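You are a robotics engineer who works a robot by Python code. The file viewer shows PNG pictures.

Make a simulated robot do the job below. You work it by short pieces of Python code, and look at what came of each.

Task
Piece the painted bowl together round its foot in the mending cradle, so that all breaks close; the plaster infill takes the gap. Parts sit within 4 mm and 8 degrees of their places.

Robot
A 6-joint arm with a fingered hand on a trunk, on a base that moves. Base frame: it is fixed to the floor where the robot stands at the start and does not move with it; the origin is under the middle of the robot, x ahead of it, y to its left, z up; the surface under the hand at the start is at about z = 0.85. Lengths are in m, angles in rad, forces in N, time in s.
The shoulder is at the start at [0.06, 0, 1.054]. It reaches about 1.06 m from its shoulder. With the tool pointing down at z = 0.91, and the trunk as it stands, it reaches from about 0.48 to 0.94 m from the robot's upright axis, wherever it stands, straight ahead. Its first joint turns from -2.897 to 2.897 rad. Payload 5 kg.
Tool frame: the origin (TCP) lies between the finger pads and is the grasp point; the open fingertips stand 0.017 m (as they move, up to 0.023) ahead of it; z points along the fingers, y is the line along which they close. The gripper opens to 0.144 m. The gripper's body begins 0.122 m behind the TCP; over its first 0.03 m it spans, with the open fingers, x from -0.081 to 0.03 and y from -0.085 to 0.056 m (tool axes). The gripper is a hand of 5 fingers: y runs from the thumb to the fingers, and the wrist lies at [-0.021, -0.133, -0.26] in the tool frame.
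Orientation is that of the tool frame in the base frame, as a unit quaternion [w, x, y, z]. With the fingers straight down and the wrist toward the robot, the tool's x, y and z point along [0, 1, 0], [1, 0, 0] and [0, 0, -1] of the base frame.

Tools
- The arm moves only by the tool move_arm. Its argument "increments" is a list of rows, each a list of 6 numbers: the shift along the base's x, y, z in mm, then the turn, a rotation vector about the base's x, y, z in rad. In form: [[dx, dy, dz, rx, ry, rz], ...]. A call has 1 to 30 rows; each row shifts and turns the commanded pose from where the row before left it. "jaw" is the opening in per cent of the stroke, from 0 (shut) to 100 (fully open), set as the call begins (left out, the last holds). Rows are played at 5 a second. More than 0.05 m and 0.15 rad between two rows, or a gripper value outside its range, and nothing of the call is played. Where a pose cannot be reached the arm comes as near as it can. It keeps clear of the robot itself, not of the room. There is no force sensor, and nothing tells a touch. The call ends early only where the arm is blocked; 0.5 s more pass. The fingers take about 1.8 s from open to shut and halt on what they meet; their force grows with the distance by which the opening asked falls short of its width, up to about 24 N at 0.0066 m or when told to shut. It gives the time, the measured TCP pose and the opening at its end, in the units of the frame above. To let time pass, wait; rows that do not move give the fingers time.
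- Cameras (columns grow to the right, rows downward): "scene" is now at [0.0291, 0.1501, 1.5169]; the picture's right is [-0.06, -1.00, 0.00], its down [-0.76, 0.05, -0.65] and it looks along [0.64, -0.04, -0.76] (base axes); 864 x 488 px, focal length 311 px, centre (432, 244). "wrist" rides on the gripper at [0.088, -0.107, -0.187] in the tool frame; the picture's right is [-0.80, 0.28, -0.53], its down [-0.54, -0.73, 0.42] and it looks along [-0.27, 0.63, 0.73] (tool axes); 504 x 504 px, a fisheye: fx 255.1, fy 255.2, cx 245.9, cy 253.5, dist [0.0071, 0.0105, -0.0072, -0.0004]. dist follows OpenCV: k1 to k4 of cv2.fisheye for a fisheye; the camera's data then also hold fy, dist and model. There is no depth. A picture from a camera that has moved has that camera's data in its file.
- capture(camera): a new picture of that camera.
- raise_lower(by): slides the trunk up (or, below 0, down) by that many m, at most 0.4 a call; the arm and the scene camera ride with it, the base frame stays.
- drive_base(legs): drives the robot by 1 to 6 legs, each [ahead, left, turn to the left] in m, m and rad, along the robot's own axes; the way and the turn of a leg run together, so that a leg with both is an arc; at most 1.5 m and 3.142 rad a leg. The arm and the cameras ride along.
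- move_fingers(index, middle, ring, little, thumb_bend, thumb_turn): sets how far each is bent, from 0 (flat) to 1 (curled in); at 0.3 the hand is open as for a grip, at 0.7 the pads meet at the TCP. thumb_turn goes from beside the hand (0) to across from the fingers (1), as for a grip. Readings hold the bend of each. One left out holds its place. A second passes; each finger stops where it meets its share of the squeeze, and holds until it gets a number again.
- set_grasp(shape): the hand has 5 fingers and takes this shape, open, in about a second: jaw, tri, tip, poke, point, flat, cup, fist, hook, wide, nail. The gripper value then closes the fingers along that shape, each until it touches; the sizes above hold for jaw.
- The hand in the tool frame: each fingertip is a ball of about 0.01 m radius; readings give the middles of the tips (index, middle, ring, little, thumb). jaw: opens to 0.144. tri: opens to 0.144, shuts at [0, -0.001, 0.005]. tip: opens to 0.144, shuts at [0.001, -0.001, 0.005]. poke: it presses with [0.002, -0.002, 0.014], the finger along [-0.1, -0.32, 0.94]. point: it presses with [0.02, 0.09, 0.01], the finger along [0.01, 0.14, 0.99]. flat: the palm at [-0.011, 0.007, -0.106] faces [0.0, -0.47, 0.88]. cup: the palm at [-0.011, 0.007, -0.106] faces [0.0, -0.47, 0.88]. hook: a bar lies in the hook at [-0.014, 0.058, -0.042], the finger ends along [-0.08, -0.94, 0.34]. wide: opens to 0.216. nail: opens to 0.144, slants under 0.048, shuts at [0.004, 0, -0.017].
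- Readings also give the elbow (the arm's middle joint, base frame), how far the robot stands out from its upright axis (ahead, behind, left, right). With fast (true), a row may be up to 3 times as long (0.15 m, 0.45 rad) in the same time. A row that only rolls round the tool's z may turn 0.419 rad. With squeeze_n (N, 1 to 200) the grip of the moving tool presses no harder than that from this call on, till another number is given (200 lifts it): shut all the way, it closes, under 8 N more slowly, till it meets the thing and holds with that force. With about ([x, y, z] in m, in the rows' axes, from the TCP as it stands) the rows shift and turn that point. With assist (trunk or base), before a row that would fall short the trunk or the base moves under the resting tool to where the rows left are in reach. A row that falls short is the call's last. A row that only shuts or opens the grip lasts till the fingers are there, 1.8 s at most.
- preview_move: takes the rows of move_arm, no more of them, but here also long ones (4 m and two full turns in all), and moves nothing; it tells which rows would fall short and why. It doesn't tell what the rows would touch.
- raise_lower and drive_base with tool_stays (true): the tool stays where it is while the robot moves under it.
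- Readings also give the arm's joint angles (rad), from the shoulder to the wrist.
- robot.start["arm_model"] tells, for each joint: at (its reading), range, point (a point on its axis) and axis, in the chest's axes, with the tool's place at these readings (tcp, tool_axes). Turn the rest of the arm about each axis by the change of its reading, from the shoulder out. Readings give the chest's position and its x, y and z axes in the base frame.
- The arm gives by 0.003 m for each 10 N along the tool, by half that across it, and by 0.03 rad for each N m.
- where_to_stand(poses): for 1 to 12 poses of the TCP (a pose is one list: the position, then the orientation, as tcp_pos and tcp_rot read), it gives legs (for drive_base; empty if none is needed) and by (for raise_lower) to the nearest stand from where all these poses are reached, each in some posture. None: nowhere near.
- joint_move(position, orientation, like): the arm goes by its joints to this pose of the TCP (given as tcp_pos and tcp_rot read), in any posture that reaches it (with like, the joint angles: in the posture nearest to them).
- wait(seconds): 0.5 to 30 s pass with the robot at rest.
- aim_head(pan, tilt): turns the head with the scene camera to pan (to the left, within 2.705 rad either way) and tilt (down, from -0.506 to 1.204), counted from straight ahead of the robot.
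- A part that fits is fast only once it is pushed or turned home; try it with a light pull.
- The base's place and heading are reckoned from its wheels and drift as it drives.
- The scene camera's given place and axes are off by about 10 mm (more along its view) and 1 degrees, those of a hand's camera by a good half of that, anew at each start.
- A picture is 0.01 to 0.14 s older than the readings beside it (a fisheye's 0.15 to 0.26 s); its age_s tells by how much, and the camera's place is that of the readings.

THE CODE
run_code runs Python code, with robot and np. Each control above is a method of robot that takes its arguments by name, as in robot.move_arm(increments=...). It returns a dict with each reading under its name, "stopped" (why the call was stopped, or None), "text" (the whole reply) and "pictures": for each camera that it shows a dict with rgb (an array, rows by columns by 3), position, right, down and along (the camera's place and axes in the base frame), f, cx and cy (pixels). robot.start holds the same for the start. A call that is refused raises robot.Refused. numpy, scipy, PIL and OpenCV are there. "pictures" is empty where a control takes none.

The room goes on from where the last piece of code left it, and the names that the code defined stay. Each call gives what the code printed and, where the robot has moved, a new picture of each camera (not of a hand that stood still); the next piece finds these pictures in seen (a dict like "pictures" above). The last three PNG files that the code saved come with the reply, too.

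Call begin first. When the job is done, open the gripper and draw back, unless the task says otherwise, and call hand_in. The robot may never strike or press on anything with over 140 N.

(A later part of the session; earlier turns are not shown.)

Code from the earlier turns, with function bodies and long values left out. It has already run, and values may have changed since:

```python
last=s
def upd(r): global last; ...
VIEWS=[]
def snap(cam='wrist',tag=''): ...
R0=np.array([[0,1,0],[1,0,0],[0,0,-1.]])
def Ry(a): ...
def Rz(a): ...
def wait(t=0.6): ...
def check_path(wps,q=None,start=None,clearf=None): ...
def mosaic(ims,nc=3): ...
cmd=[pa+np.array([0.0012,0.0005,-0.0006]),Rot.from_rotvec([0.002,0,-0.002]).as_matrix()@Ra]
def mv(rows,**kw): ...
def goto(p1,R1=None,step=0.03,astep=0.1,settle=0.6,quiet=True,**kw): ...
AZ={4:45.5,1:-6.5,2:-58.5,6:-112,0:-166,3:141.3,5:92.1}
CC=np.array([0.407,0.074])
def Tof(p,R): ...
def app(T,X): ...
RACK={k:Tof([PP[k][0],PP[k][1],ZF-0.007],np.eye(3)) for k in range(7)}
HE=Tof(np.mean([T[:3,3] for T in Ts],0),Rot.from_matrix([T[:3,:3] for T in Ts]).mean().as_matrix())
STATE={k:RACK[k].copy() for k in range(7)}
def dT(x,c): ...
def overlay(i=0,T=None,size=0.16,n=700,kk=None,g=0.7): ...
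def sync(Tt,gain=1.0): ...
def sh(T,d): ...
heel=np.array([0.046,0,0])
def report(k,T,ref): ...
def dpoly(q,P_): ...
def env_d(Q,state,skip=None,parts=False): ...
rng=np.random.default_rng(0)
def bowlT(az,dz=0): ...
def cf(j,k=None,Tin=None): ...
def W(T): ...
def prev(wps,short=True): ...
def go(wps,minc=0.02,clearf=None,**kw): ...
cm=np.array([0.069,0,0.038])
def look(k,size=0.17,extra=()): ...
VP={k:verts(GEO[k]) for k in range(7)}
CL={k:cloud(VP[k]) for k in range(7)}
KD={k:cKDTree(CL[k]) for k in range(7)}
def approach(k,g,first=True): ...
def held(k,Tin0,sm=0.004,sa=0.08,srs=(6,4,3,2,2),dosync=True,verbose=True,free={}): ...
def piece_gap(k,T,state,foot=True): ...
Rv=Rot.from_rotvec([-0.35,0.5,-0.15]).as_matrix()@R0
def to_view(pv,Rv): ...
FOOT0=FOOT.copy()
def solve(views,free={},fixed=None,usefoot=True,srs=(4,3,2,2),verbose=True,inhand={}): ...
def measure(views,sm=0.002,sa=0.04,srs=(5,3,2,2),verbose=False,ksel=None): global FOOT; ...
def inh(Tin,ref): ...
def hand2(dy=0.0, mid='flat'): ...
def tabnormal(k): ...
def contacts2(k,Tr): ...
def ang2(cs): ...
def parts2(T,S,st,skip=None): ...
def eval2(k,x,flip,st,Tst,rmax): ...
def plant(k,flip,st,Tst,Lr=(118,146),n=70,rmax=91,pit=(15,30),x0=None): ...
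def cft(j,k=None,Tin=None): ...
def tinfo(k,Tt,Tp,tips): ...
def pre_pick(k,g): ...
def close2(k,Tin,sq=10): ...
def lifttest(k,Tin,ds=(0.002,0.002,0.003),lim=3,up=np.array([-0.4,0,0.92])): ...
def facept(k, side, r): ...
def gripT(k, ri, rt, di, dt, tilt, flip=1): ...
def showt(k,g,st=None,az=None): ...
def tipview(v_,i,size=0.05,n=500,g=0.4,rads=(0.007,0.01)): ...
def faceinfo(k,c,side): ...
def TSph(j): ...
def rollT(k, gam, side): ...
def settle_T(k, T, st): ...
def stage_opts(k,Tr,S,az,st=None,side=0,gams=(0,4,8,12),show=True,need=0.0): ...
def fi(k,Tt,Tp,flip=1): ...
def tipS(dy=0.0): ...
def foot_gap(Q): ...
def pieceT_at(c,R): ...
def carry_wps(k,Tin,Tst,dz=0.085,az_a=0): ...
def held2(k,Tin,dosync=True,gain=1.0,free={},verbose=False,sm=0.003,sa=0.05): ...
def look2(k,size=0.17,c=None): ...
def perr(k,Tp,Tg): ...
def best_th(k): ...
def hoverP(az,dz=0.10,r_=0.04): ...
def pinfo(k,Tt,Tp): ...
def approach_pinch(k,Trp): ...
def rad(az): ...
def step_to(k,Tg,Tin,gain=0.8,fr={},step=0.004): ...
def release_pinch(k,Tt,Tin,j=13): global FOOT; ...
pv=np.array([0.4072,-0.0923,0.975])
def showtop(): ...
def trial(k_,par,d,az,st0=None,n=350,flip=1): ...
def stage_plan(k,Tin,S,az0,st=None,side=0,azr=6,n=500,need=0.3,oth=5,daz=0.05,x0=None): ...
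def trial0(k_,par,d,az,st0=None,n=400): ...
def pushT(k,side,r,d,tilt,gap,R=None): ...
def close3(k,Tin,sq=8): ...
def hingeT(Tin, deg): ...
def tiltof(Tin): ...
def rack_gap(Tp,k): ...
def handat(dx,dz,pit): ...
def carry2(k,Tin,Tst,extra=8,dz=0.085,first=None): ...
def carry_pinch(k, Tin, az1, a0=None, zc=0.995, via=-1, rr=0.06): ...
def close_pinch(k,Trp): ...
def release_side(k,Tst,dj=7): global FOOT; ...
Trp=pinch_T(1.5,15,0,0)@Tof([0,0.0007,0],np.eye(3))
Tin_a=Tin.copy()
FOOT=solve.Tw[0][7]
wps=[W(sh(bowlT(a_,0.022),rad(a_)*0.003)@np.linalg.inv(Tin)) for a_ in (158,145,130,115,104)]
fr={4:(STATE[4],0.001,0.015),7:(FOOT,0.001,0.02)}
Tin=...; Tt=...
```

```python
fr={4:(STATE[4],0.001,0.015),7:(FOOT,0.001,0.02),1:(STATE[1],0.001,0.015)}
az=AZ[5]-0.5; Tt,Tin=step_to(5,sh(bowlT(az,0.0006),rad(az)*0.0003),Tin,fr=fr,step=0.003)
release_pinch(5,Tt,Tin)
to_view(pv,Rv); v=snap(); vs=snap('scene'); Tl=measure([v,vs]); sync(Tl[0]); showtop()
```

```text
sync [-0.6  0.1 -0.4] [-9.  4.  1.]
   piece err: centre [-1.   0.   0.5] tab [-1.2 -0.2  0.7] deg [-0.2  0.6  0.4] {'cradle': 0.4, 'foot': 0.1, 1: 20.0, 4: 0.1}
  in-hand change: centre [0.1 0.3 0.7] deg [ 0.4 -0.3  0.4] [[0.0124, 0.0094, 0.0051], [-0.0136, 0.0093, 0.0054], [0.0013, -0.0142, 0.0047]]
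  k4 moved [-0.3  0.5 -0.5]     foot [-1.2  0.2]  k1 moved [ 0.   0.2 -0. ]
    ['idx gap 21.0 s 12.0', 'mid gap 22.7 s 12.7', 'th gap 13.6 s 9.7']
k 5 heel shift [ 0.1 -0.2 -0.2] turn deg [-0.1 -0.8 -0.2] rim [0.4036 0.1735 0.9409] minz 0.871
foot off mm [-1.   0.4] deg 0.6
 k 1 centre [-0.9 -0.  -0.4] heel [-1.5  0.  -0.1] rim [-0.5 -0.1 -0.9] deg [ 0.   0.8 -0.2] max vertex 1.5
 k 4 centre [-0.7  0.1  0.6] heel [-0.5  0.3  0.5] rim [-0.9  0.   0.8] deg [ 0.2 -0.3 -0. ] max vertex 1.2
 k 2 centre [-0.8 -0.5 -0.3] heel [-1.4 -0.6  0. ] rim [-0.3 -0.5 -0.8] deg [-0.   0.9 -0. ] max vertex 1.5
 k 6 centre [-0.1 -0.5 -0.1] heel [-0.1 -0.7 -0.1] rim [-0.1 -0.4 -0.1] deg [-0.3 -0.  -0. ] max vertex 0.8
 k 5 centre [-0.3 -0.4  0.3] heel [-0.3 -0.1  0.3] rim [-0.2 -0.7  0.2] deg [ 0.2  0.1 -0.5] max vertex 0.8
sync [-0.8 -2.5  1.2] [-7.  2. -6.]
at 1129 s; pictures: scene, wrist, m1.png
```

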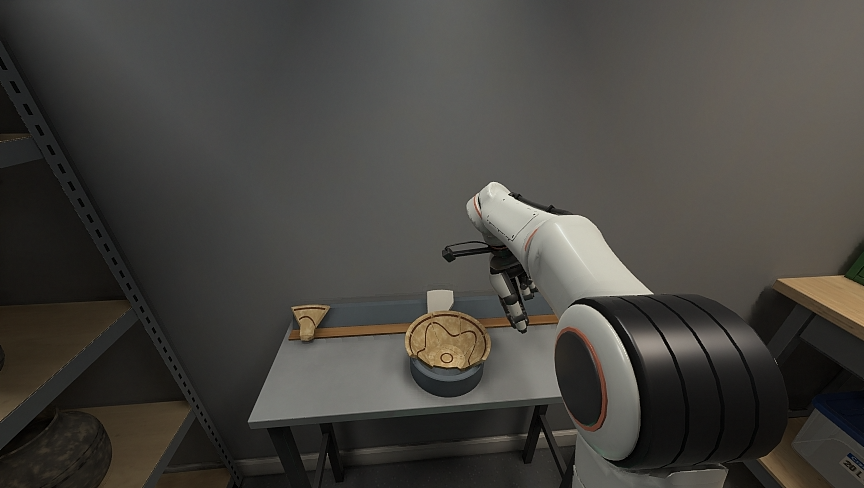

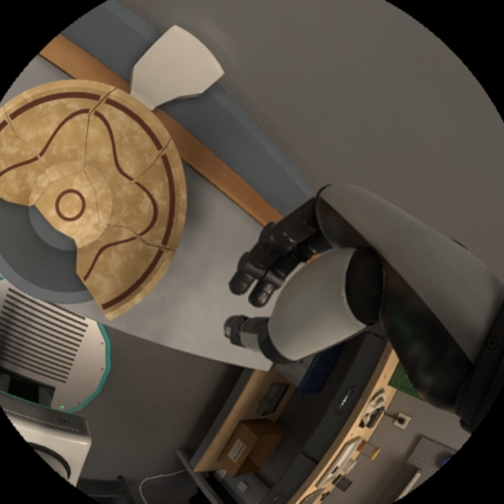

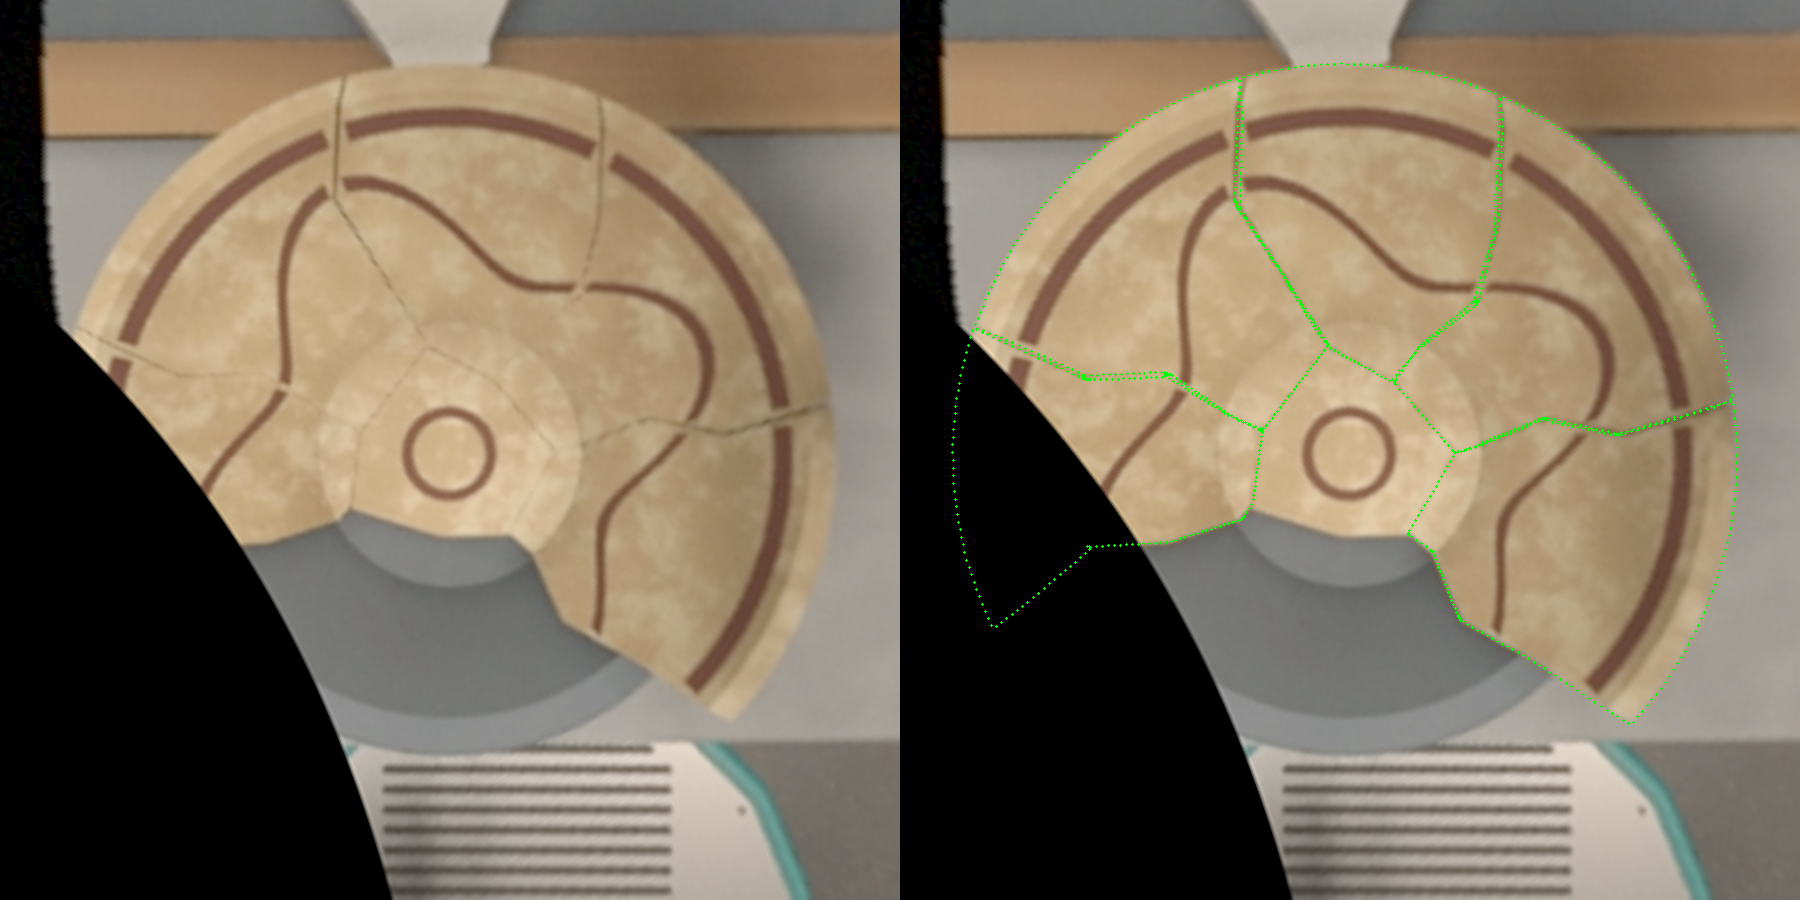

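```python
report(0,STATE[0],RACK[0]); print(CL[0].mean(0))
for par in ((57,57,7.5,4,22),(57,57,7.5,4,28),(57,57,7.5,4,33),(58,58,6.5,3,33),(58,58,6,2,33),(58,58,6,2,36)):
    g=gripT(0,*par); print(par,g['A'].round(0),'hinge',g['hinge'].round(4),'jc %.0f'%g['jc'],parts2(STATE[0]@g['Tr'],TSph(g['jo']),STATE,0),'closed self',parts2(STATE[0]@g['Tr'],TSph(g['jc']),STATE).get(0))
    S=TSph(g['jc']); d=KD[0].query(app(g['Tr'],S[:,:3]))[0]-S[:,3]; print('      ',[(int(i),round(d[i]*1000,1)) for i in np.argsort(d)[:6]])
```

```text
k 0 heel shift [-31.    9.4   0.5] turn deg [ 0.1 18.3 -2.9] rim [0.5902 0.4343 0.9111] minz 0.8625
[ 0.0705 -0.001   0.0404]
(57, 57, 7.5, 4, 22) [7. 9.] hinge [0.0535 0.     0.0166] jc 24 {'wall': -4.8, 'table': 15.8, 'rack': 3.8} closed self -0.9
       [(1, np.float64(-0.9)), (0, np.float64(0.1)), (32, np.float64(5.3)), (25, np.float64(7.5)), (13, np.float64(13.2)), (2, np.float64(14.2))]
(57, 57, 7.5, 4, 28) [7. 9.] hinge [0.0535 0.     0.0166] jc 24 {'wall': 15.8, 'table': 15.8, 'rack': 3.8} closed self -0.9
       [(1, np.float64(-0.9)), (0, np.float64(0.1)), (32, np.float64(6.1)), (25, np.float64(7.8)), (13, np.float64(14.9)), (2, np.float64(15.2))]
(57, 57, 7.5, 4, 33) [7. 9.] hinge [0.0535 0.     0.0166] jc 24 {'wall': 33.4, 'table': 15.8, 'rack': 3.8} closed self -0.9
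       [(1, np.float64(-0.9)), (0, np.float64(0.1)), (32, np.float64(6.6)), (25, np.float64(7.8)), (2, np.float64(16.0)), (13, np.float64(16.2))]
(58, 58, 6.5, 3, 33) [7. 9.] hinge [0.0546 0.     0.0189] jc 24 {'wall': 31.8, 'table': 17.7, 'rack': 5.7} closed self -1.0
       [(1, np.float64(-1.0)), (0, np.float64(-0.0)), (32, np.float64(6.0)), (25, np.float64(7.4)), (2, np.float64(15.1)), (13, np.float64(15.4))]
(58, 58, 6, 2, 33) [ 8. 10.] hinge [0.0546 0.     0.0196] jc 24 {'wall': 31.4, 'table': 18.1, 'rack': 6.1} closed self -1.0
       [(1, np.float64(-1.0)), (0, np.float64(-0.0)), (32, np.float64(5.9)), (25, np.float64(7.3)), (2, np.float64(15.1)), (13, np.float64(15.3))]
(58, 58, 6, 2, 36) [ 8. 10.] hinge [0.0546 0.     0.0196] jc 24 {'table': 18.1, 'rack': 6.1} closed self -1.0
       [(1, np.float64(-1.0)), (0, np.float64(-0.0)), (32, np.float64(6.3)), (25, np.float64(7.6)), (2, np.float64(15.6)), (13, np.float64(16.1))]
at 1129 s; pictures: none, as the robot has not moved
```

```python
def flatT(az,phi,inn,dz,roll=0,yaw=0):
    return bowlT(az)@dT(np.r_[-inn/1000,0,dz/1000,np.radians(roll),np.radians(phi),np.radians(yaw)],heel)
def lowest(k,Tin,S,az,phi,inn,roll=0):
    iT=np.linalg.inv(Tin); lo,hi=-2,40
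    def ok(dz):
        T=flatT(az,phi,inn,dz,roll); Q=app(T,CL[k][::7]); cs=np.array([[-0.01,0.84],[-0.01,0.8702],[0.046,0.8702],[0.0757,0.9082],[0.09,0.9082],[0.09,0.84]])
        a=dpoly(np.c_[np.hypot(*(Q[:,:2]-CC).T),Q[:,2]],cs).min()*1000; b=foot_gap(Q)*1000; H=app(T@iT,S[:2,:3]); c=(dpoly(np.c_[np.hypot(*(H[:,:2]-CC).T),H[:,2]],cs)-S[:2,3]).min()*1000
        return a,b,c
    for it in range(9):
        m=(lo+hi)/2
        if min(ok(m))>0.2: hi=m
        else: lo=m
    return hi,ok(hi)
g=gripT(0,59,59,7,3.5,26); Ti=np.linalg.inv(g['Tr']); S=TSph(g['jc']+2)
for phi in (-20,-15,-10,-5,0,5,10,15,20):
    for inn in (4,8,12,16):
        dz,gp=lowest(0,Ti,S,172,phi,inn); T=flatT(172,phi,inn,dz); low=CL[0][CL[0][:,2]<0.003]; Q=app(T,low)
        print(phi,inn,'dz %.1f'%dz,'com up %.1f'%((app(T,cm)[2]-0.8702-cm[2])*1000),'gaps cr %.1f foot %.1f tips %.1f'%gp,'tab min r %.1f z %.1f'%(np.hypot(*(Q[:,:2]-CC).T).min()*1000,(Q[:,2].min()-0.8702)*1000),parts2(T@g['Tr'],S,STATE,0))
```

```text
-20 4 dz 12.1 com up 17.7 gaps cr 5.4 foot 0.2 tips 5.1 tab min r 24.1 z 5.4 {'wall': 24.5, 'cradle': -1.4, 1: -14.8, 2: 11.0, 4: -14.9, 5: 2.9, 6: 3.0}
-20 8 dz 12.1 com up 17.7 gaps cr 5.4 foot 0.2 tips 7.6 tab min r 20.2 z 5.4 {'wall': 20.5, 'cradle': -3.8, 1: -15.6, 2: 13.0, 4: -13.7, 5: 3.5, 6: 4.6}
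-20 12 dz 12.1 com up 17.7 gaps cr 5.4 foot 0.2 tips 10.1 tab min r 16.3 z 5.4 {'wall': 16.6, 'cradle': -5.5, 1: -13.3, 2: 15.2, 4: -11.5, 5: 5.0, 6: 6.7}
-20 16 dz 12.1 com up 17.7 gaps cr 5.4 foot 0.2 tips 12.5 tab min r 12.4 z 5.4 {'wall': 12.6, 'cradle': -5.8, 1: -12.5, 2: 17.7, 4: -9.9, 5: 6.5, 6: 8.9}
-15 4 dz 10.5 com up 15.1 gaps cr 5.4 foot 0.2 tips 2.7 tab min r 23.9 z 5.4 {'cradle': 2.9, 1: -8.5, 2: 19.5, 4: -9.8, 5: 2.4, 6: 1.7}
-15 8 dz 10.5 com up 15.1 gaps cr 5.4 foot 0.2 tips 5.4 tab min r 19.9 z 5.4 {'cradle': 3.3, 1: -9.4, 2: 20.3, 4: -10.5, 5: 2.2, 6: 2.8}
-15 12 dz 10.5 com up 15.1 gaps cr 5.4 foot 0.2 tips 7.9 tab min r 16.0 z 5.4 {'wall': 34.0, 'cradle': 1.8, 1: -10.4, 2: 21.5, 4: -10.7, 5: 3.2, 6: 4.6}
-15 16 dz 10.5 com up 15.1 gaps cr 5.4 foot 0.2 tips 10.3 tab min r 12.1 z 5.4 {'wall': 30.1, 'cradle': 1.0, 1: -13.2, 2: 22.1, 4: -11.7, 5: 4.8, 6: 6.8}
-10 4 dz 8.8 com up 12.2 gaps cr 5.4 foot 0.3 tips 0.3 tab min r 23.7 z 5.4 {'cradle': 0.5, 1: 2.2, 2: 29.3, 4: 0.6, 5: 2.4, 6: 0.3}
-10 8 dz 8.8 com up 12.2 gaps cr 5.4 foot 0.3 tips 3.0 tab min r 19.8 z 5.4 {'cradle': 3.1, 1: 0.4, 2: 27.8, 4: -0.9, 5: 1.2, 6: 1.2}
-10 12 dz 8.8 com up 12.2 gaps cr 5.4 foot 0.3 tips 5.5 tab min r 15.9 z 5.4 {'cradle': 5.7, 1: -1.9, 2: 26.1, 4: -3.1, 5: 1.5, 6: 2.6}
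-10 16 dz 8.8 com up 12.2 gaps cr 5.4 foot 0.3 tips 8.0 tab min r 12.0 z 5.4 {'cradle': 6.3, 1: -4.7, 2: 24.7, 4: -5.8, 5: 2.8, 6: 4.6}
-5 4 dz 11.0 com up 12.9 gaps cr 9.3 foot 4.2 tips 0.2 tab min r 23.7 z 9.3 {'cradle': 0.3, 1: 15.6, 4: 13.1, 5: 5.0, 6: 0.4}
-5 8 dz 7.1 com up 9.0 gaps cr 5.4 foot 0.3 tips 0.5 tab min r 19.8 z 5.4 {'cradle': 0.6, 1: 10.0, 2: 31.8, 4: 8.0, 5: 0.9, 6: -0.0}
-5 12 dz 7.1 com up 9.0 gaps cr 5.4 foot 0.2 tips 3.1 tab min r 15.9 z 5.4 {'cradle': 3.2, 1: 7.1, 2: 29.8, 4: 5.2, 5: 0.0, 6: 0.6}
-5 16 dz 7.1 com up 9.0 gaps cr 5.4 foot 0.2 tips 5.6 tab min r 12.0 z 5.4 {'cradle': 5.7, 1: 4.2, 2: 28.0, 4: 2.5, 5: 0.8, 6: 2.3}
0 4 dz 13.6 com up 13.6 gaps cr 11.2 foot 8.4 tips 0.2 tab min r 23.9 z 13.6 {'cradle': 0.4, 1: 26.7, 4: 22.3, 5: 7.8, 6: 1.1}
0 8 dz 9.2 com up 9.2 gaps cr 9.2 foot 4.0 tips 0.2 tab min r 20.0 z 9.2 {'cradle': 0.3, 1: 20.8, 4: 17.5, 5: 3.2, 6: -0.3}
0 12 dz 5.4 com up 5.4 gaps cr 5.4 foot 0.2 tips 0.5 tab min r 16.1 z 5.4 {'table': 34.8, 'cradle': 0.6, 1: 15.4, 4: 13.0, 5: -0.8, 6: -0.8}
0 16 dz 5.4 com up 5.4 gaps cr 5.4 foot 0.2 tips 3.1 tab min r 12.2 z 5.4 {'table': 34.8, 'cradle': 3.2, 1: 12.5, 2: 32.1, 4: 10.6, 5: -1.2, 6: 0.1}
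5 4 dz 16.1 com up 14.0 gaps cr 9.8 foot 12.1 tips 0.2 tab min r 23.9 z 16.1 {'cradle': 0.3, 4: 29.7, 5: 10.5, 6: 2.3}
5 8 dz 11.7 com up 9.6 gaps cr 9.7 foot 7.4 tips 0.2 tab min r 20.0 z 11.7 {'cradle': 0.3, 1: 30.2, 4: 25.1, 5: 5.8, 6: -0.1}
5 12 dz 7.4 com up 5.3 gaps cr 7.4 foot 2.8 tips 0.2 tab min r 16.1 z 7.4 {'cradle': 0.4, 1: 24.5, 4: 20.4, 5: 1.3, 6: -0.9}
5 16 dz 5.3 com up 3.2 gaps cr 5.3 foot 0.3 tips 1.5 tab min r 12.2 z 5.3 {'table': 33.9, 'cradle': 1.6, 1: 20.1, 4: 16.9, 5: -1.5, 6: -0.8}
10 4 dz 18.8 com up 14.2 gaps cr 8.3 foot 15.7 tips 0.2 tab min r 24.1 z 18.8 {'cradle': 0.3, 5: 13.1, 6: 3.7}
10 8 dz 14.3 com up 9.8 gaps cr 7.7 foot 10.7 tips 0.2 tab min r 20.2 z 14.3 {'cradle': 0.3, 4: 32.5, 5: 8.4, 6: 0.7}
10 12 dz 10.0 com up 5.4 gaps cr 7.1 foot 5.7 tips 0.2 tab min r 16.3 z 10.0 {'cradle': 0.3, 1: 33.2, 4: 28.0, 5: 3.7, 6: -1.1}
10 16 dz 5.8 com up 1.2 gaps cr 5.8 foot 0.9 tips 0.2 tab min r 12.4 z 5.8 {'table': 33.4, 'cradle': 0.4, 1: 27.6, 4: 23.3, 5: -0.7, 6: -1.6}
15 4 dz 21.5 com up 14.2 gaps cr 7.1 foot 19.2 tips 0.2 tab min r 24.5 z 21.5 {'cradle': 0.4, 5: 15.7, 6: 5.4}
15 8 dz 16.9 com up 9.7 gaps cr 5.9 foot 13.8 tips 0.2 tab min r 20.6 z 16.9 {'cradle': 0.3, 5: 10.9, 6: 1.9}
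15 12 dz 12.6 com up 5.4 gaps cr 4.8 foot 8.6 tips 0.2 tab min r 16.7 z 12.6 {'cradle': 0.4, 5: 6.2, 6: -0.8}
15 16 dz 8.3 com up 1.1 gaps cr 3.9 foot 3.4 tips 0.2 tab min r 12.8 z 8.3 {'table': 34.8, 'cradle': 0.3, 4: 30.8, 5: 1.5, 6: -2.0}
20 4 dz 24.1 com up 13.9 gaps cr 6.1 foot 22.3 tips 0.2 tab min r 25.0 z 24.1 {'cradle': 0.3, 5: 17.4, 6: 7.1}
20 8 dz 19.7 com up 9.5 gaps cr 4.5 foot 16.8 tips 0.2 tab min r 21.1 z 19.7 {'cradle': 0.4, 5: 13.3, 6: 3.3}
20 12 dz 15.2 com up 5.1 gaps cr 2.8 foot 11.2 tips 0.2 tab min r 17.1 z 15.2 {'cradle': 0.3, 5: 8.5, 6: -0.0}
20 16 dz 10.9 com up 0.7 gaps cr 1.2 foot 5.9 tips 0.2 tab min r 13.2 z 10.9 {'cradle': 0.0, 5: 3.8, 6: -2.3}
at 1129 s; pictures: none, as the robot has not moved
```

```python
def lim(T,S,st,skip):
    d=env_d(app(T,S[:,:3]),st,skip,True); return {m:(int(np.argmin(v_-S[:,3])),round(float((v_-S[:,3]).min()*1000),1)) for m,v_ in d.items() if (v_-S[:,3]).min()<0.015}
print(lim(flatT(172,10,8,14.3)@g['Tr'],S,STATE,0))
print(S[[0,1,2,3,13,25,32]].round(4))
def plan_flat(k,Tin,S,x0,n=600,oth=3,winn=0.5,azr=(160,185)):
    iT=np.linalg.inv(Tin)
    def cost(x):
        T=flatT(*x); pr=parts2(T@iT,S,STATE,k); pg=piece_gap(k,T,STATE); up=(app(T,cm)[2]-0.8702-cm[2])*1000
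        c=up+winn*max(0,x[2]-6)+6*max(0,0.5-pr.get('cradle',30))+3*sum(max(0,oth-v_) for m,v_ in pr.items() if m!='cradle')+5*sum(max(0,0.6-v_) for v_ in pg.values())+0.15*abs(x[4])+0.15*abs(x[5])+0.25*max(0,x[3]-8)+0.3*max(0,x[1]-14)
        return c,T,pr,pg,up
    x=np.array(x0,float); best=cost(x)
    for it in range(n):
        y=x+rng.normal(size=6)*[1.5,2,1,1,2,2]*(1 if it<n*0.6 else 0.35)*(rng.random(6)<0.5); y[0]=np.clip(y[0],*azr); c_=cost(y)
        if c_[0]<best[0]: x,best=y,c_
    plan_flat.x=x; print('x',x.round(1),'cost %.1f com up %.1f'%(best[0],best[4]),best[2],best[3]); return best[1]
for par in ((59,59,7,3.5,26),(59,59,7,3.5,32)):
    g=gripT(0,*par); Ti=np.linalg.inv(g['Tr'])
    for x0 in ([170,10,8,15,0,0],[170,0,10,10,0,0]):
        T=plan_flat(0,Ti,TSph(g['jc']+4),x0,n=400,oth=2)
```

```text
{'cradle': (0, 0.3), 5: (2, 8.4), 6: (32, 0.7)}
[[ 0.0003  0.0296  0.0057  0.009 ]
 [ 0.     -0.0314  0.004   0.0095]
 [ 0.0014  0.0454 -0.0081  0.0095]
 [ 0.0034  0.0519 -0.0441  0.011 ]
 [ 0.     -0.0472 -0.018   0.012 ]
 [ 0.0008  0.0375 -0.0012  0.0098]
 [ 0.     -0.0393 -0.007   0.012 ]]
x [167.   13.9  10.2  14.3  -0.7  -0.7] cost 11.6 com up 7.7 {'cradle': 0.5, 5: 2.4, 6: 2.1} {'cradle': 6.0, 'foot': 10.7, 4: 20.0, 5: 16.0, 6: 14.9}
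x [170.9   3.9  10.1  12.3   1.9   1.2] cost 14.2 com up 10.6 {'cradle': 0.6, 1: 26.3, 4: 20.8, 5: 2.0, 6: 2.0} {'cradle': 10.9, 'foot': 7.4, 2: 20.0, 4: 20.0, 5: 15.7, 6: 11.5}
x [167.3  17.5  11.7  15.4  -0.1   0.1] cost 12.5 com up 6.7 {'cradle': 0.5, 4: 33.5, 5: 2.0, 6: 2.1} {'cradle': 4.8, 'foot': 11.6, 4: 20.0, 5: 16.7, 6: 15.5}
x [174.    1.4  15.3   7.4  -0.1   9.9] cost 13.0 com up 6.9 {'cradle': 0.5, 1: 14.8, 2: 27.3, 4: 2.4, 5: 3.8, 6: 2.0} {'cradle': 7.4, 'foot': 2.5, 2: 20.0, 4: 20.0, 5: 14.4, 6: 6.2}
at 1129 s; pictures: none, as the robot has not moved
```

```python
g=gripT(0,59,59,7,3.5,27); Tg=STATE[0]@g['Tr']; back=-Tg[:3,2]; print(parts2(Tg,TSph(g['jo']),STATE,0))
goto(cmd[0]+[0,-0.02,0.07]); upd(robot.set_grasp(shape='tip')); mv([[0]*6]*2,jaw=float(g['jo']),squeeze_n=200); wait(0.8)
Rg=Tg[:3,:3]; Rm=Ry(-15)@Rg
wps=[(np.array([0.44,-0.05,1.06]),Rm),(np.array([0.46,0.2,1.05]),Rm),W(sh(Tg,back*0.08+[-0.02,0,0.02]))]
print(check_path(wps+[W(sh(Tg,back*0.045))],start=cmd,clearf=cft(g['jo'])),prev(wps+[W(Tg)]))
```

```text
{'wall': 9.5, 'table': 18.1, 'rack': 6.1}
{'clear': 0.0163, 'ikerr': 0.1365, 'jump': 0.34, 'm5': 1.44, 'q': array([-0.7993,  1.1813,  0.    ,  0.2053, -1.7342,  2.7026,  1.1235])} would fall short: row 3, 4 (row 3: joint 5 at its end (1 is at the shoulder); short by 0.075 m and 0.087 rad; no clear posture reaches the last pose from here; it does with the base 0.071 m ahead and 0.071 to the left and the trunk moved by 0.15; it does with the tool turned by [0.349, -0.384, 0.052] rad about the base axes; with assist the robot looks for a place from which the rows are in reach)
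at 1135 s; pictures: scene, wrist
```

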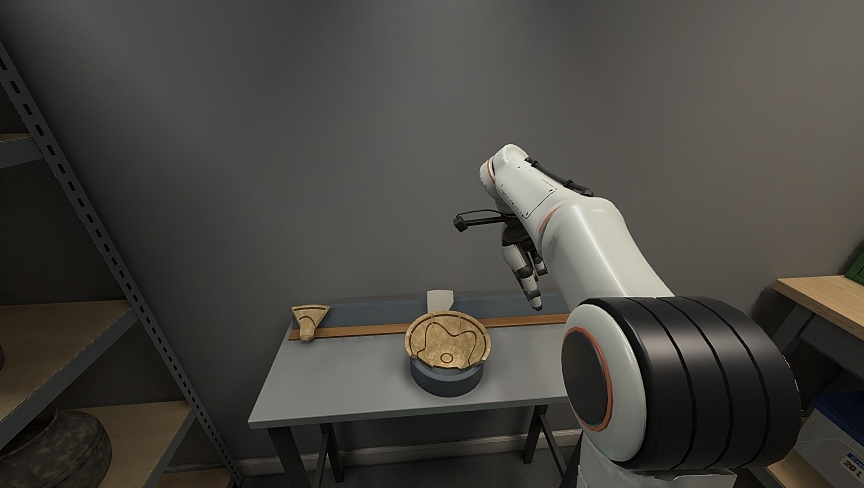

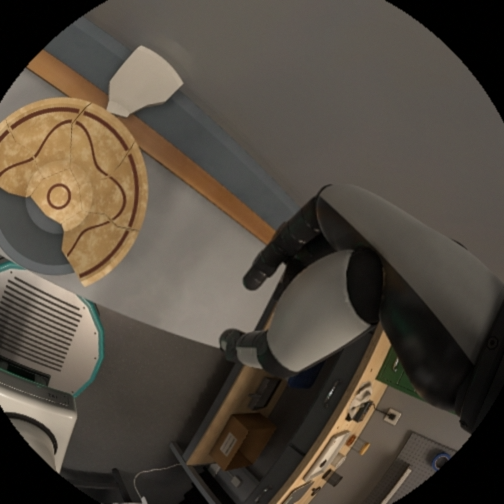

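```python
for tilt in (18,22,27,32,38):
    g0=gripT(0,59,59,7,3.5,tilt,flip=0); Tg=STATE[0]@g0['Tr']; back=-Tg[:3,2]
    S=TSph(g0['jo']); d=KD[0].query(app(g0['Tr'],S[:,:3]))[0]-S[:,3]
    wps=[(np.array([0.44,-0.05,1.06]),R0),(np.array([0.46,0.2,1.05]),Ry(-10)@Rz(45)@R0),W(sh(Tg,back*0.08+[-0.02,0,0.02]))]
    print(tilt,g0['A'].round(0),parts2(Tg,S,STATE,0),[(int(i),round(d[i]*1000,1)) for i in np.argsort(d)[:5]],check_path(wps+[W(Tg)],start=cmd),prev(wps+[W(Tg)]))
```

```text
18 [9. 7.] {'wall': 18.4, 'table': 18.1, 'rack': 6.1} [(1, np.float64(2.5)), (9, np.float64(3.3)), (0, np.float64(5.0)), (32, np.float64(5.9)), (36, np.float64(7.8))] {'clear': -0.035, 'ikerr': 0.0, 'jump': 0.29, 'm5': 0.86, 'q': array([-0.4505,  0.8959,  0.    ,  0.793 ,  0.1865,  1.4384, -1.6692])} every row is in reach
22 [9. 7.] {'wall': 28.6, 'table': 18.1, 'rack': 6.1} [(1, np.float64(2.5)), (0, np.float64(5.0)), (32, np.float64(6.4)), (9, np.float64(7.0)), (25, np.float64(10.3))] {'clear': -0.0338, 'ikerr': 0.0, 'jump': 0.21, 'm5': 0.86, 'q': array([-0.4622,  0.8205,  0.    ,  0.9196,  0.225 ,  1.3125, -1.6827])} every row is in reach
27 [9. 7.] {'table': 18.1, 'rack': 6.1} [(1, np.float64(2.5)), (0, np.float64(5.0)), (32, np.float64(7.1)), (25, np.float64(10.7)), (9, np.float64(11.6))] {'clear': -0.0301, 'ikerr': 0.0, 'jump': 0.16, 'm5': 0.86, 'q': array([-0.4773,  0.7406,  0.    ,  1.0549,  0.2707,  1.1651, -1.7013])} every row is in reach
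32 [9. 7.] {'table': 18.1, 'rack': 6.1} [(1, np.float64(2.4)), (0, np.float64(5.0)), (32, np.float64(7.7)), (25, np.float64(11.1)), (9, np.float64(16.2))] {'clear': -0.028, 'ikerr': 0.0, 'jump': 0.15, 'm5': 0.86, 'q': array([-0.4932,  0.6717,  0.    ,  1.1738,  0.3171,  1.0239, -1.7232])} every row is in reach
38 [9. 7.] {'table': 18.1, 'rack': 6.1} [(1, np.float64(2.4)), (0, np.float64(5.0)), (32, np.float64(8.4)), (25, np.float64(11.6)), (13, np.float64(18.2))] {'clear': -0.028, 'ikerr': 0.0, 'jump': 0.15, 'm5': 0.85, 'q': array([-0.513 ,  0.6005,  0.    ,  1.3016,  0.3782,  0.8592, -1.7569])} every row is in reach
at 1135 s; pictures: scene, wrist
```

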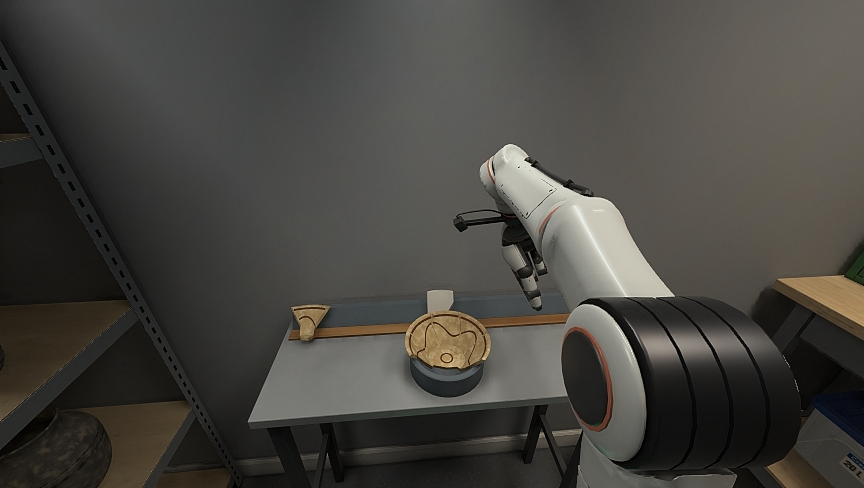

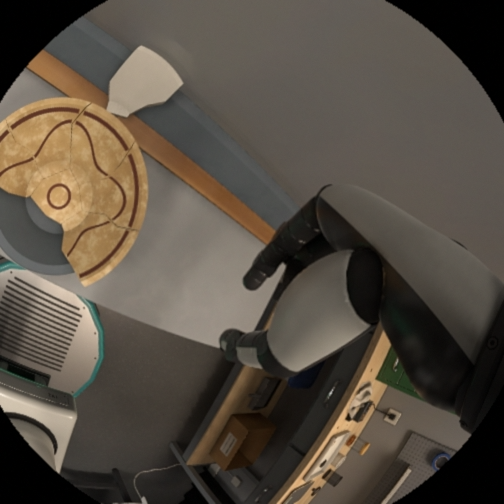

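```python
def carry_neg(k,Tin,Tst,dz=0.1,extra=0,a0=0,rr=0.045):
    iT=np.linalg.inv(Tin); c1_=app(Tst,cm); azs=np.degrees(np.arctan2(c1_[1]-CC[1],c1_[0]-CC[0])); azs-=360*(azs>0)
    Rl=Ry(-extra)@Rz(-azs)@Tst[:3,:3]; Ts_=[]; n=int(abs(azs)/35)+1
    for t in np.linspace(0,1,n+1):
        a_=a0+(azs-a0)*t; pa=120+(azs+360-120)*t; Ts_.append(pieceT_at([*(CC+rr*rad(pa)[:2]),0.908+dz+0.015*(1-t)],Rz(a_)@Rl))
    Ts_.append(sh(Tst,[0,0,0.035])); return [W(T_@iT) for T_ in Ts_]
for tilt in (24,30):
    g0=gripT(0,59,59,7,3.5,tilt,flip=0); Ti=np.linalg.inv(g0['Tr']); S=TSph(g0['jc']+4)
    T1=stage_plan(0,Ti,S,170,n=600,azr=8,oth=2,x0=np.array([170,22,0,2,0,0.]))
    T2=plan_flat(0,Ti,S,[170,10,8,15,0,0],n=400,oth=2)
    for T in (T1,T2):
        w=carry_neg(0,Ti,T)+[W(T@g0['Tr'])]; w0=[(np.array([0.44,-0.05,1.06]),R0)]
        print('    ',check_path(w0+w,start=cmd),prev(w0+w))
```

```text
x [172.8  31.2 -13.5  -0.7  -7.1   1.6] cost 20.7 com up 16.1 tab z 2.8 {'cradle': 0.5, 1: 29.9, 2: 18.9, 4: 23.1, 5: 5.0, 6: 2.0} foot 0.6 rest -0.9 az 172.0
x [166.   14.   10.1  14.6   2.8  -3.4] cost 12.4 com up 7.8 {'cradle': 0.5, 5: 2.6, 6: 2.0} {'cradle': 5.9, 'foot': 10.4, 4: 20.0, 5: 15.2, 6: 16.7}
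     {'clear': -0.028, 'ikerr': 0.11696, 'jump': 0.55, 'm5': 0.4, 'q': array([-0.3163,  0.697 ,  0.    ,  1.2186, -1.6792,  2.8025,  0.1758])} would fall short: row 2, 8, 9 (row 2: joint 6 at its end (1 is at the shoulder); short by 0.003 m and 0.052 rad; another posture of the arm reaches the last pose; with assist the robot looks for a place from which the rows are in reach)
     {'clear': -0.022, 'ikerr': 0.0, 'jump': 0.26, 'm5': 0.78, 'q': array([-0.3993,  0.3465,  0.    ,  1.6176, -1.1675,  2.1487,  1.4841])} every row is in reach
   x [175.   37.5 -13.4  -0.1  -9.7   0. ] cost 17.8 com up 15.1 tab z -0.0 {'wall': 2.0, 'rack': 11.1, 'cradle': 1.9, 1: 4.0, 2: 3.9, 4: 6.1, 5: 2.3, 6: 2.0} foot 0.6 rest -0.9 az 172.6
x [165.5  12.2   9.2  14.8   3.   -3.1] cost 13.3 com up 9.0 {'cradle': 0.5, 5: 2.2, 6: 2.0} {'cradle': 6.9, 'foot': 10.6, 4: 20.0, 5: 15.1, 6: 17.3}
     {'clear': -0.03, 'ikerr': 0.21068, 'jump': 1.03, 'm5': 0.17, 'q': array([-0.3069,  0.7507,  0.    ,  1.219 , -1.7367,  2.8423, -0.0262])} would fall short: row 2, 3, 4, 5, 6, 7, 8, 9, 10 (row 2: joint 6 at its end (1 is at the shoulder); short by 0.028 m and 0.332 rad; the last pose is in reach with the trunk moved by 0.1 m; with assist the robot looks for a place from which the rows are in reach)
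     {'clear': -0.022, 'ikerr': 0.0, 'jump': 0.28, 'm5': 0.73, 'q': array([-0.3625,  0.4299,  0.    ,  1.5118, -1.2298,  2.3102,  1.2718])} every row is in reach
at 1135 s; pictures: scene, wrist
```

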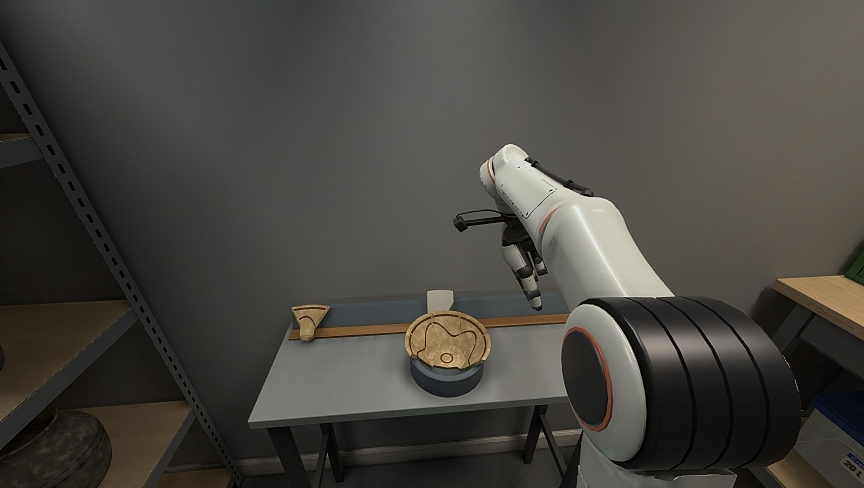

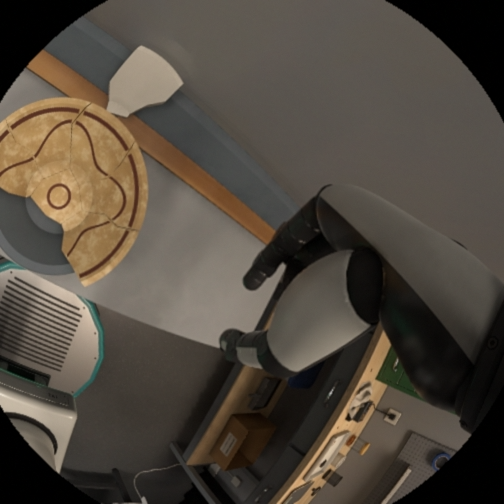

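```python
fi.__defaults__=(0,)
g=gripT(0,59,59,7,3.5,27,flip=0); Tg=STATE[0]@g['Tr']; back=-Tg[:3,2]
wps=[(np.array([0.44,-0.05,1.06]),R0),(np.array([0.46,0.2,1.05]),Ry(-10)@Rz(45)@R0),W(sh(Tg,back*0.08+[-0.02,0,0.02]))]
go(wps,minc=0.015,clearf=cft(g['jo']))
P=pre_pick(0,g); vs=snap('scene'); v=VIEWS[-2]; Tl,Ps=solve([v,vs],free={0:(P,0.002,0.03)},verbose=True); report(0,Ps[0],STATE[0]); look2(0,0.17)
```

```text
k 0 heel shift [ 2.  -2.8 -0.1] turn deg [-0.3 -0.8 -0.4] rim [0.5913 0.4315 0.9114] minz 0.8618
sync [ 1.2  1.5 -1.8] [ 5.  1. -4.]
obs [(0, 0, 35, 0.4), (1, 5, 2, 1.3), (1, -1, 1, 0.1)]
cam corr [[0.0, 0.1, -0.0, 0.0, 0.0, 0.0], [-0.0, -0.0, -0.0, -0.1, 0.0, -0.1]]
piece 0 shift mm [-0.  -0.4  0.2] turn deg [-0.2 -0.3 -0.2] sd [0.9 0.8 1.1 0.6 1.  0.6]
k 0 heel shift [ 2.2 -3.2 -0. ] turn deg [-0.4 -1.1 -0.6] rim [0.5911 0.431  0.9119] minz 0.8618
at 1147 s; pictures: scene, wrist, m1.png
```

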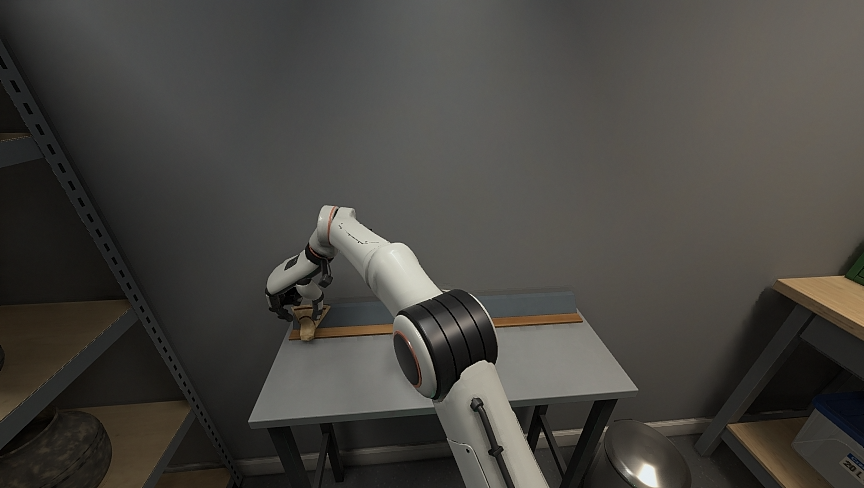

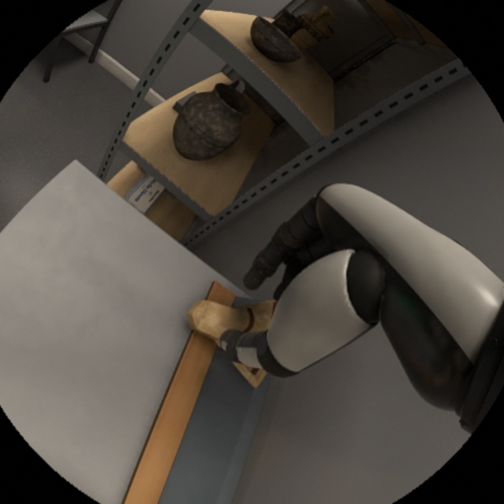

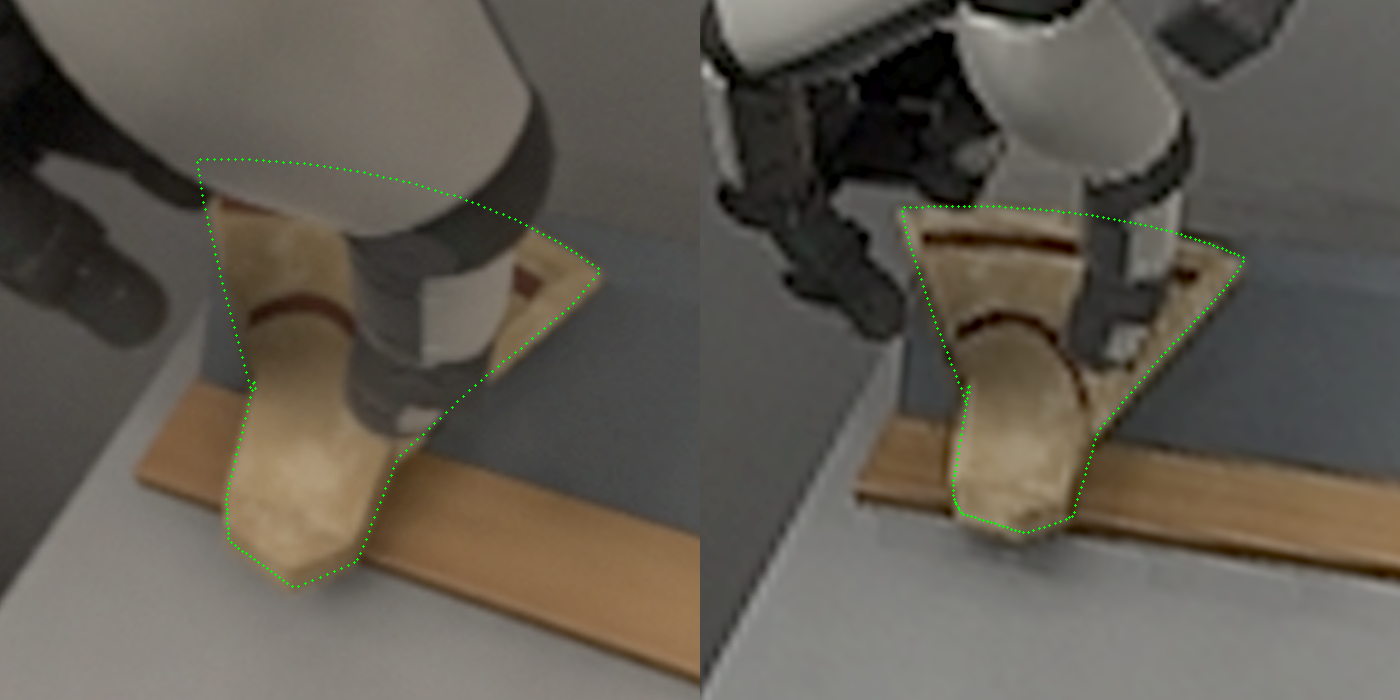

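```python
v_a=v; here=(cmd[0].copy(),cmd[1].copy())
best=[]
for yaw in (0,20,40,60,90):
  for tl in (0,-10,-20):
    for x_ in (0.48,0.52,0.55):
      for y_ in (0.30,0.35,0.40,0.47,0.52):
        R=Ry(tl)@Rz(yaw)@R0; T=Tof([x_,y_,0.985],R); C=T@HE; q=(app(STATE[0],VP[0])-C[:3,3])@C[:3,:3]
        th=np.arctan2(np.hypot(q[:,0],q[:,1]),q[:,2]); u=245.9+255*th*q[:,0]/np.hypot(q[:,0],q[:,1]); vv=253.5+255*th*q[:,1]/np.hypot(q[:,0],q[:,1])
        if u.max()<212 and th.max()<0.8 and cft(31)(T[:3,3],R)>0.02: best.append((np.linalg.norm(q.mean(0)),yaw,tl,x_,y_,u.mean().round(),vv.mean().round()))
best.sort(); print(best[:8])
_,yaw,tl,x_,y_,*_r=best[0]; wv=(np.array([x_,y_,0.985]),Ry(tl)@Rz(yaw)@R0)
go([(cmd[0]+[-0.01,0,0.05],cmd[1]),wv],minc=0.01,clearf=cft(31))
v=snap(); Tl,Ps=solve([v,v_a],free={0:(Ps[0],0.003,0.04)},verbose=True); report(0,Ps[0],STATE[0]); sync(Tl[0]); look2(0,0.17)
```

```text
[(np.float64(0.28431862223355686), 90, -20, 0.55, 0.52, np.float64(148.0), np.float64(372.0)), (np.float64(0.28743503121222413), 0, -20, 0.55, 0.35, np.float64(127.0), np.float64(316.0)), (np.float64(0.29146433819535045), 0, -20, 0.55, 0.3, np.float64(89.0), np.float64(291.0)), (np.float64(0.29701480576165573), 20, -20, 0.55, 0.35, np.float64(134.0), np.float64(289.0)), (np.float64(0.2970755106736577), 0, -10, 0.55, 0.35, np.float64(133.0), np.float64(305.0)), (np.float64(0.30097578360010263), 0, -10, 0.55, 0.3, np.float64(97.0), np.float64(281.0)), (np.float64(0.3048786882630054), 0, 0, 0.55, 0.35, np.float64(140.0), np.float64(293.0)), (np.float64(0.30528349305526237), 0, -20, 0.52, 0.35, np.float64(137.0), np.float64(298.0))]
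obs [(0, 0, 138, 0.3), (1, 0, 32, 0.4)]
cam corr [[-0.4, 0.0, -0.2, 0.0, 0.2, -0.1], [0.4, -0.0, 0.2, 0.1, -0.1, -0.2]]
piece 0 shift mm [0.4 0.1 0.2] turn deg [-0.   0.9 -0.1] sd [0.6 0.5 0.7 0.5 0.5 0.4]
k 0 heel shift [ 1.9 -3.1  0.6] turn deg [-0.5 -0.2 -0.7] rim [0.5918 0.431  0.9114] minz 0.8625
sync [0.4 0.  2. ] [-3. -0.  6.]
at 1150 s; pictures: scene, wrist, m1.png
```

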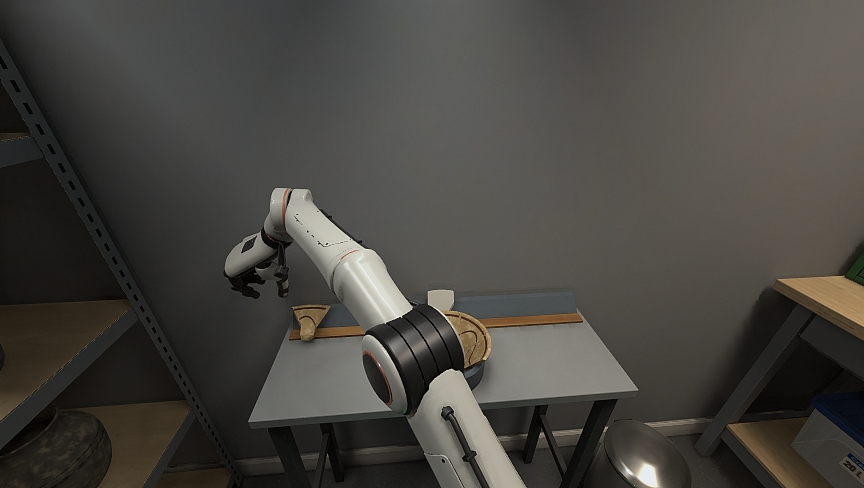

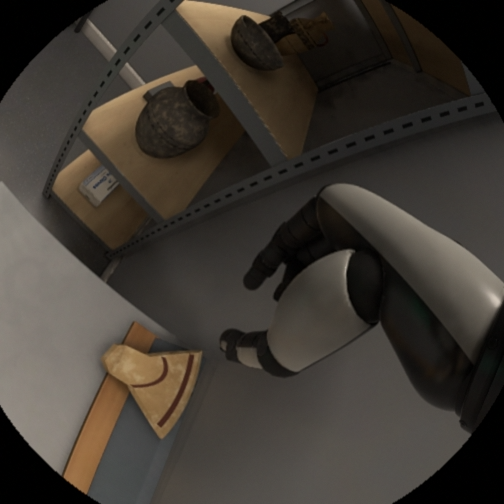

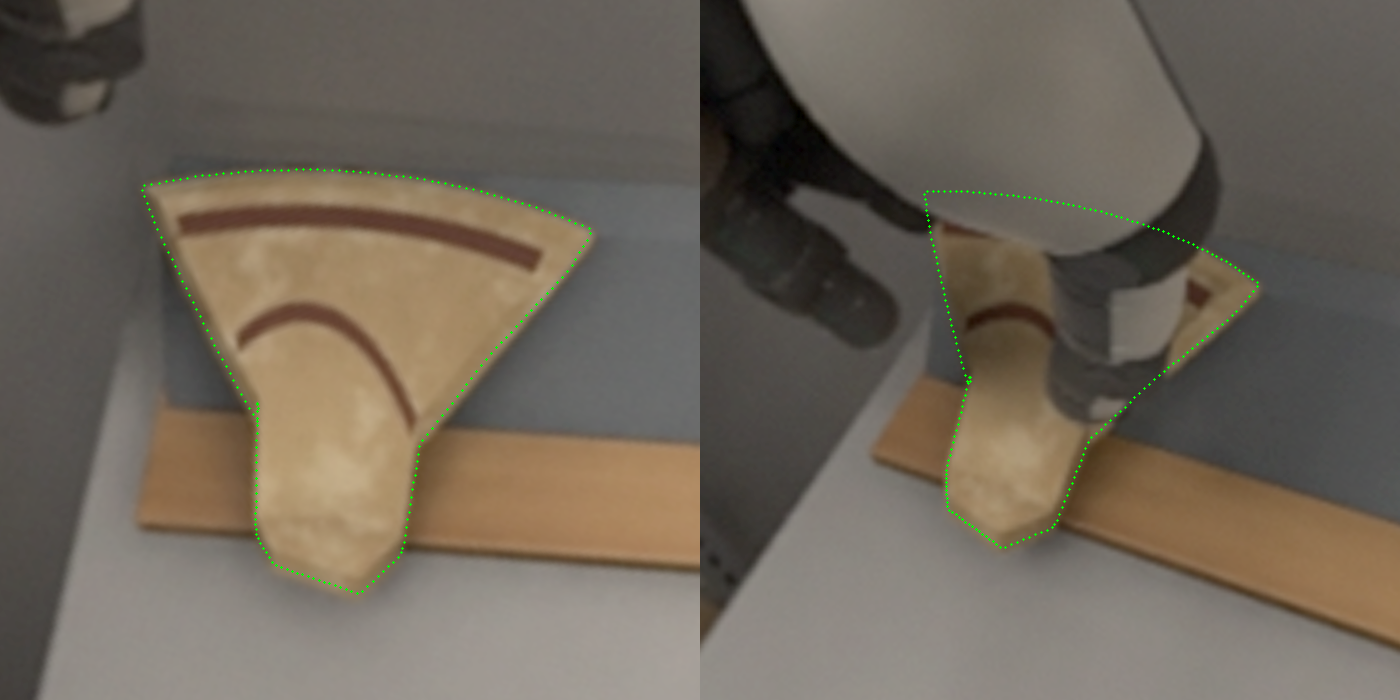

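```python
STATE[0]=sh(Ps[0],[0,0,-0.0003]); Tg=STATE[0]@g['Tr']; back=-Tg[:3,2]
go([W(sh(Tg,back*0.08+[0,0,0.02])),W(sh(Tg,back*0.045))],minc=0.006,clearf=cft(g['jo']))
Tg=approach(0,g); v=snap(); Tl,Ps=solve([v],free={0:(STATE[0],0.0006,0.008)},verbose=True); report(0,Ps[0],STATE[0]); fi(0,Tl[0],Ps[0]); tinfo(0,Tl[0],Ps[0],last['fingertips']); look(0,0.14)
```

```text
sync [ 1.2  1.4 -1.7] [ 3.  3. -3.]
sync [-0.2 -3.2  1.4] [ 0. -2.  1.]
sync [ 1.1  2.4 -1.2] [ 1. -2.  1.]
off (tool axes) [ 0.8  0.3 -0.1]
sync [-0.8  0.4 -0.1] [-0.  0.  1.]
obs [(0, 0, 15, 0.6)]
cam corr [[-0.2, -0.4, -0.2, 0.0, 0.0, 0.0]]
piece 0 shift mm [0.2 0.3 0.2] turn deg [ 0.   0.  -0.1] sd [0.5 0.5 0.5 0.4 0.4 0.4]
k 0 heel shift [0.1 0.4 0.2] turn deg [ 0.1  0.  -0.1] rim [0.592  0.4312 0.9113] minz 0.8624
   idx ['d 13.3 r 59.4 under top 7.9', 'd 10.8 r 68.3 under top 19.2'] th ['d 12.4 r 59.2 under top 3.6', 'd 10.3 r 67.8 under top 14.7']
   idx dist 13.1 at r 63.8 az 21.3 n(tool) [-0.53 -0.84 -0.15] h -8.0
   th dist 11.2 at r 64.9 az -20.0 n(tool) [-0.62  0.78  0.02] h -5.5
at 1158 s; pictures: scene, wrist, m1.png
```

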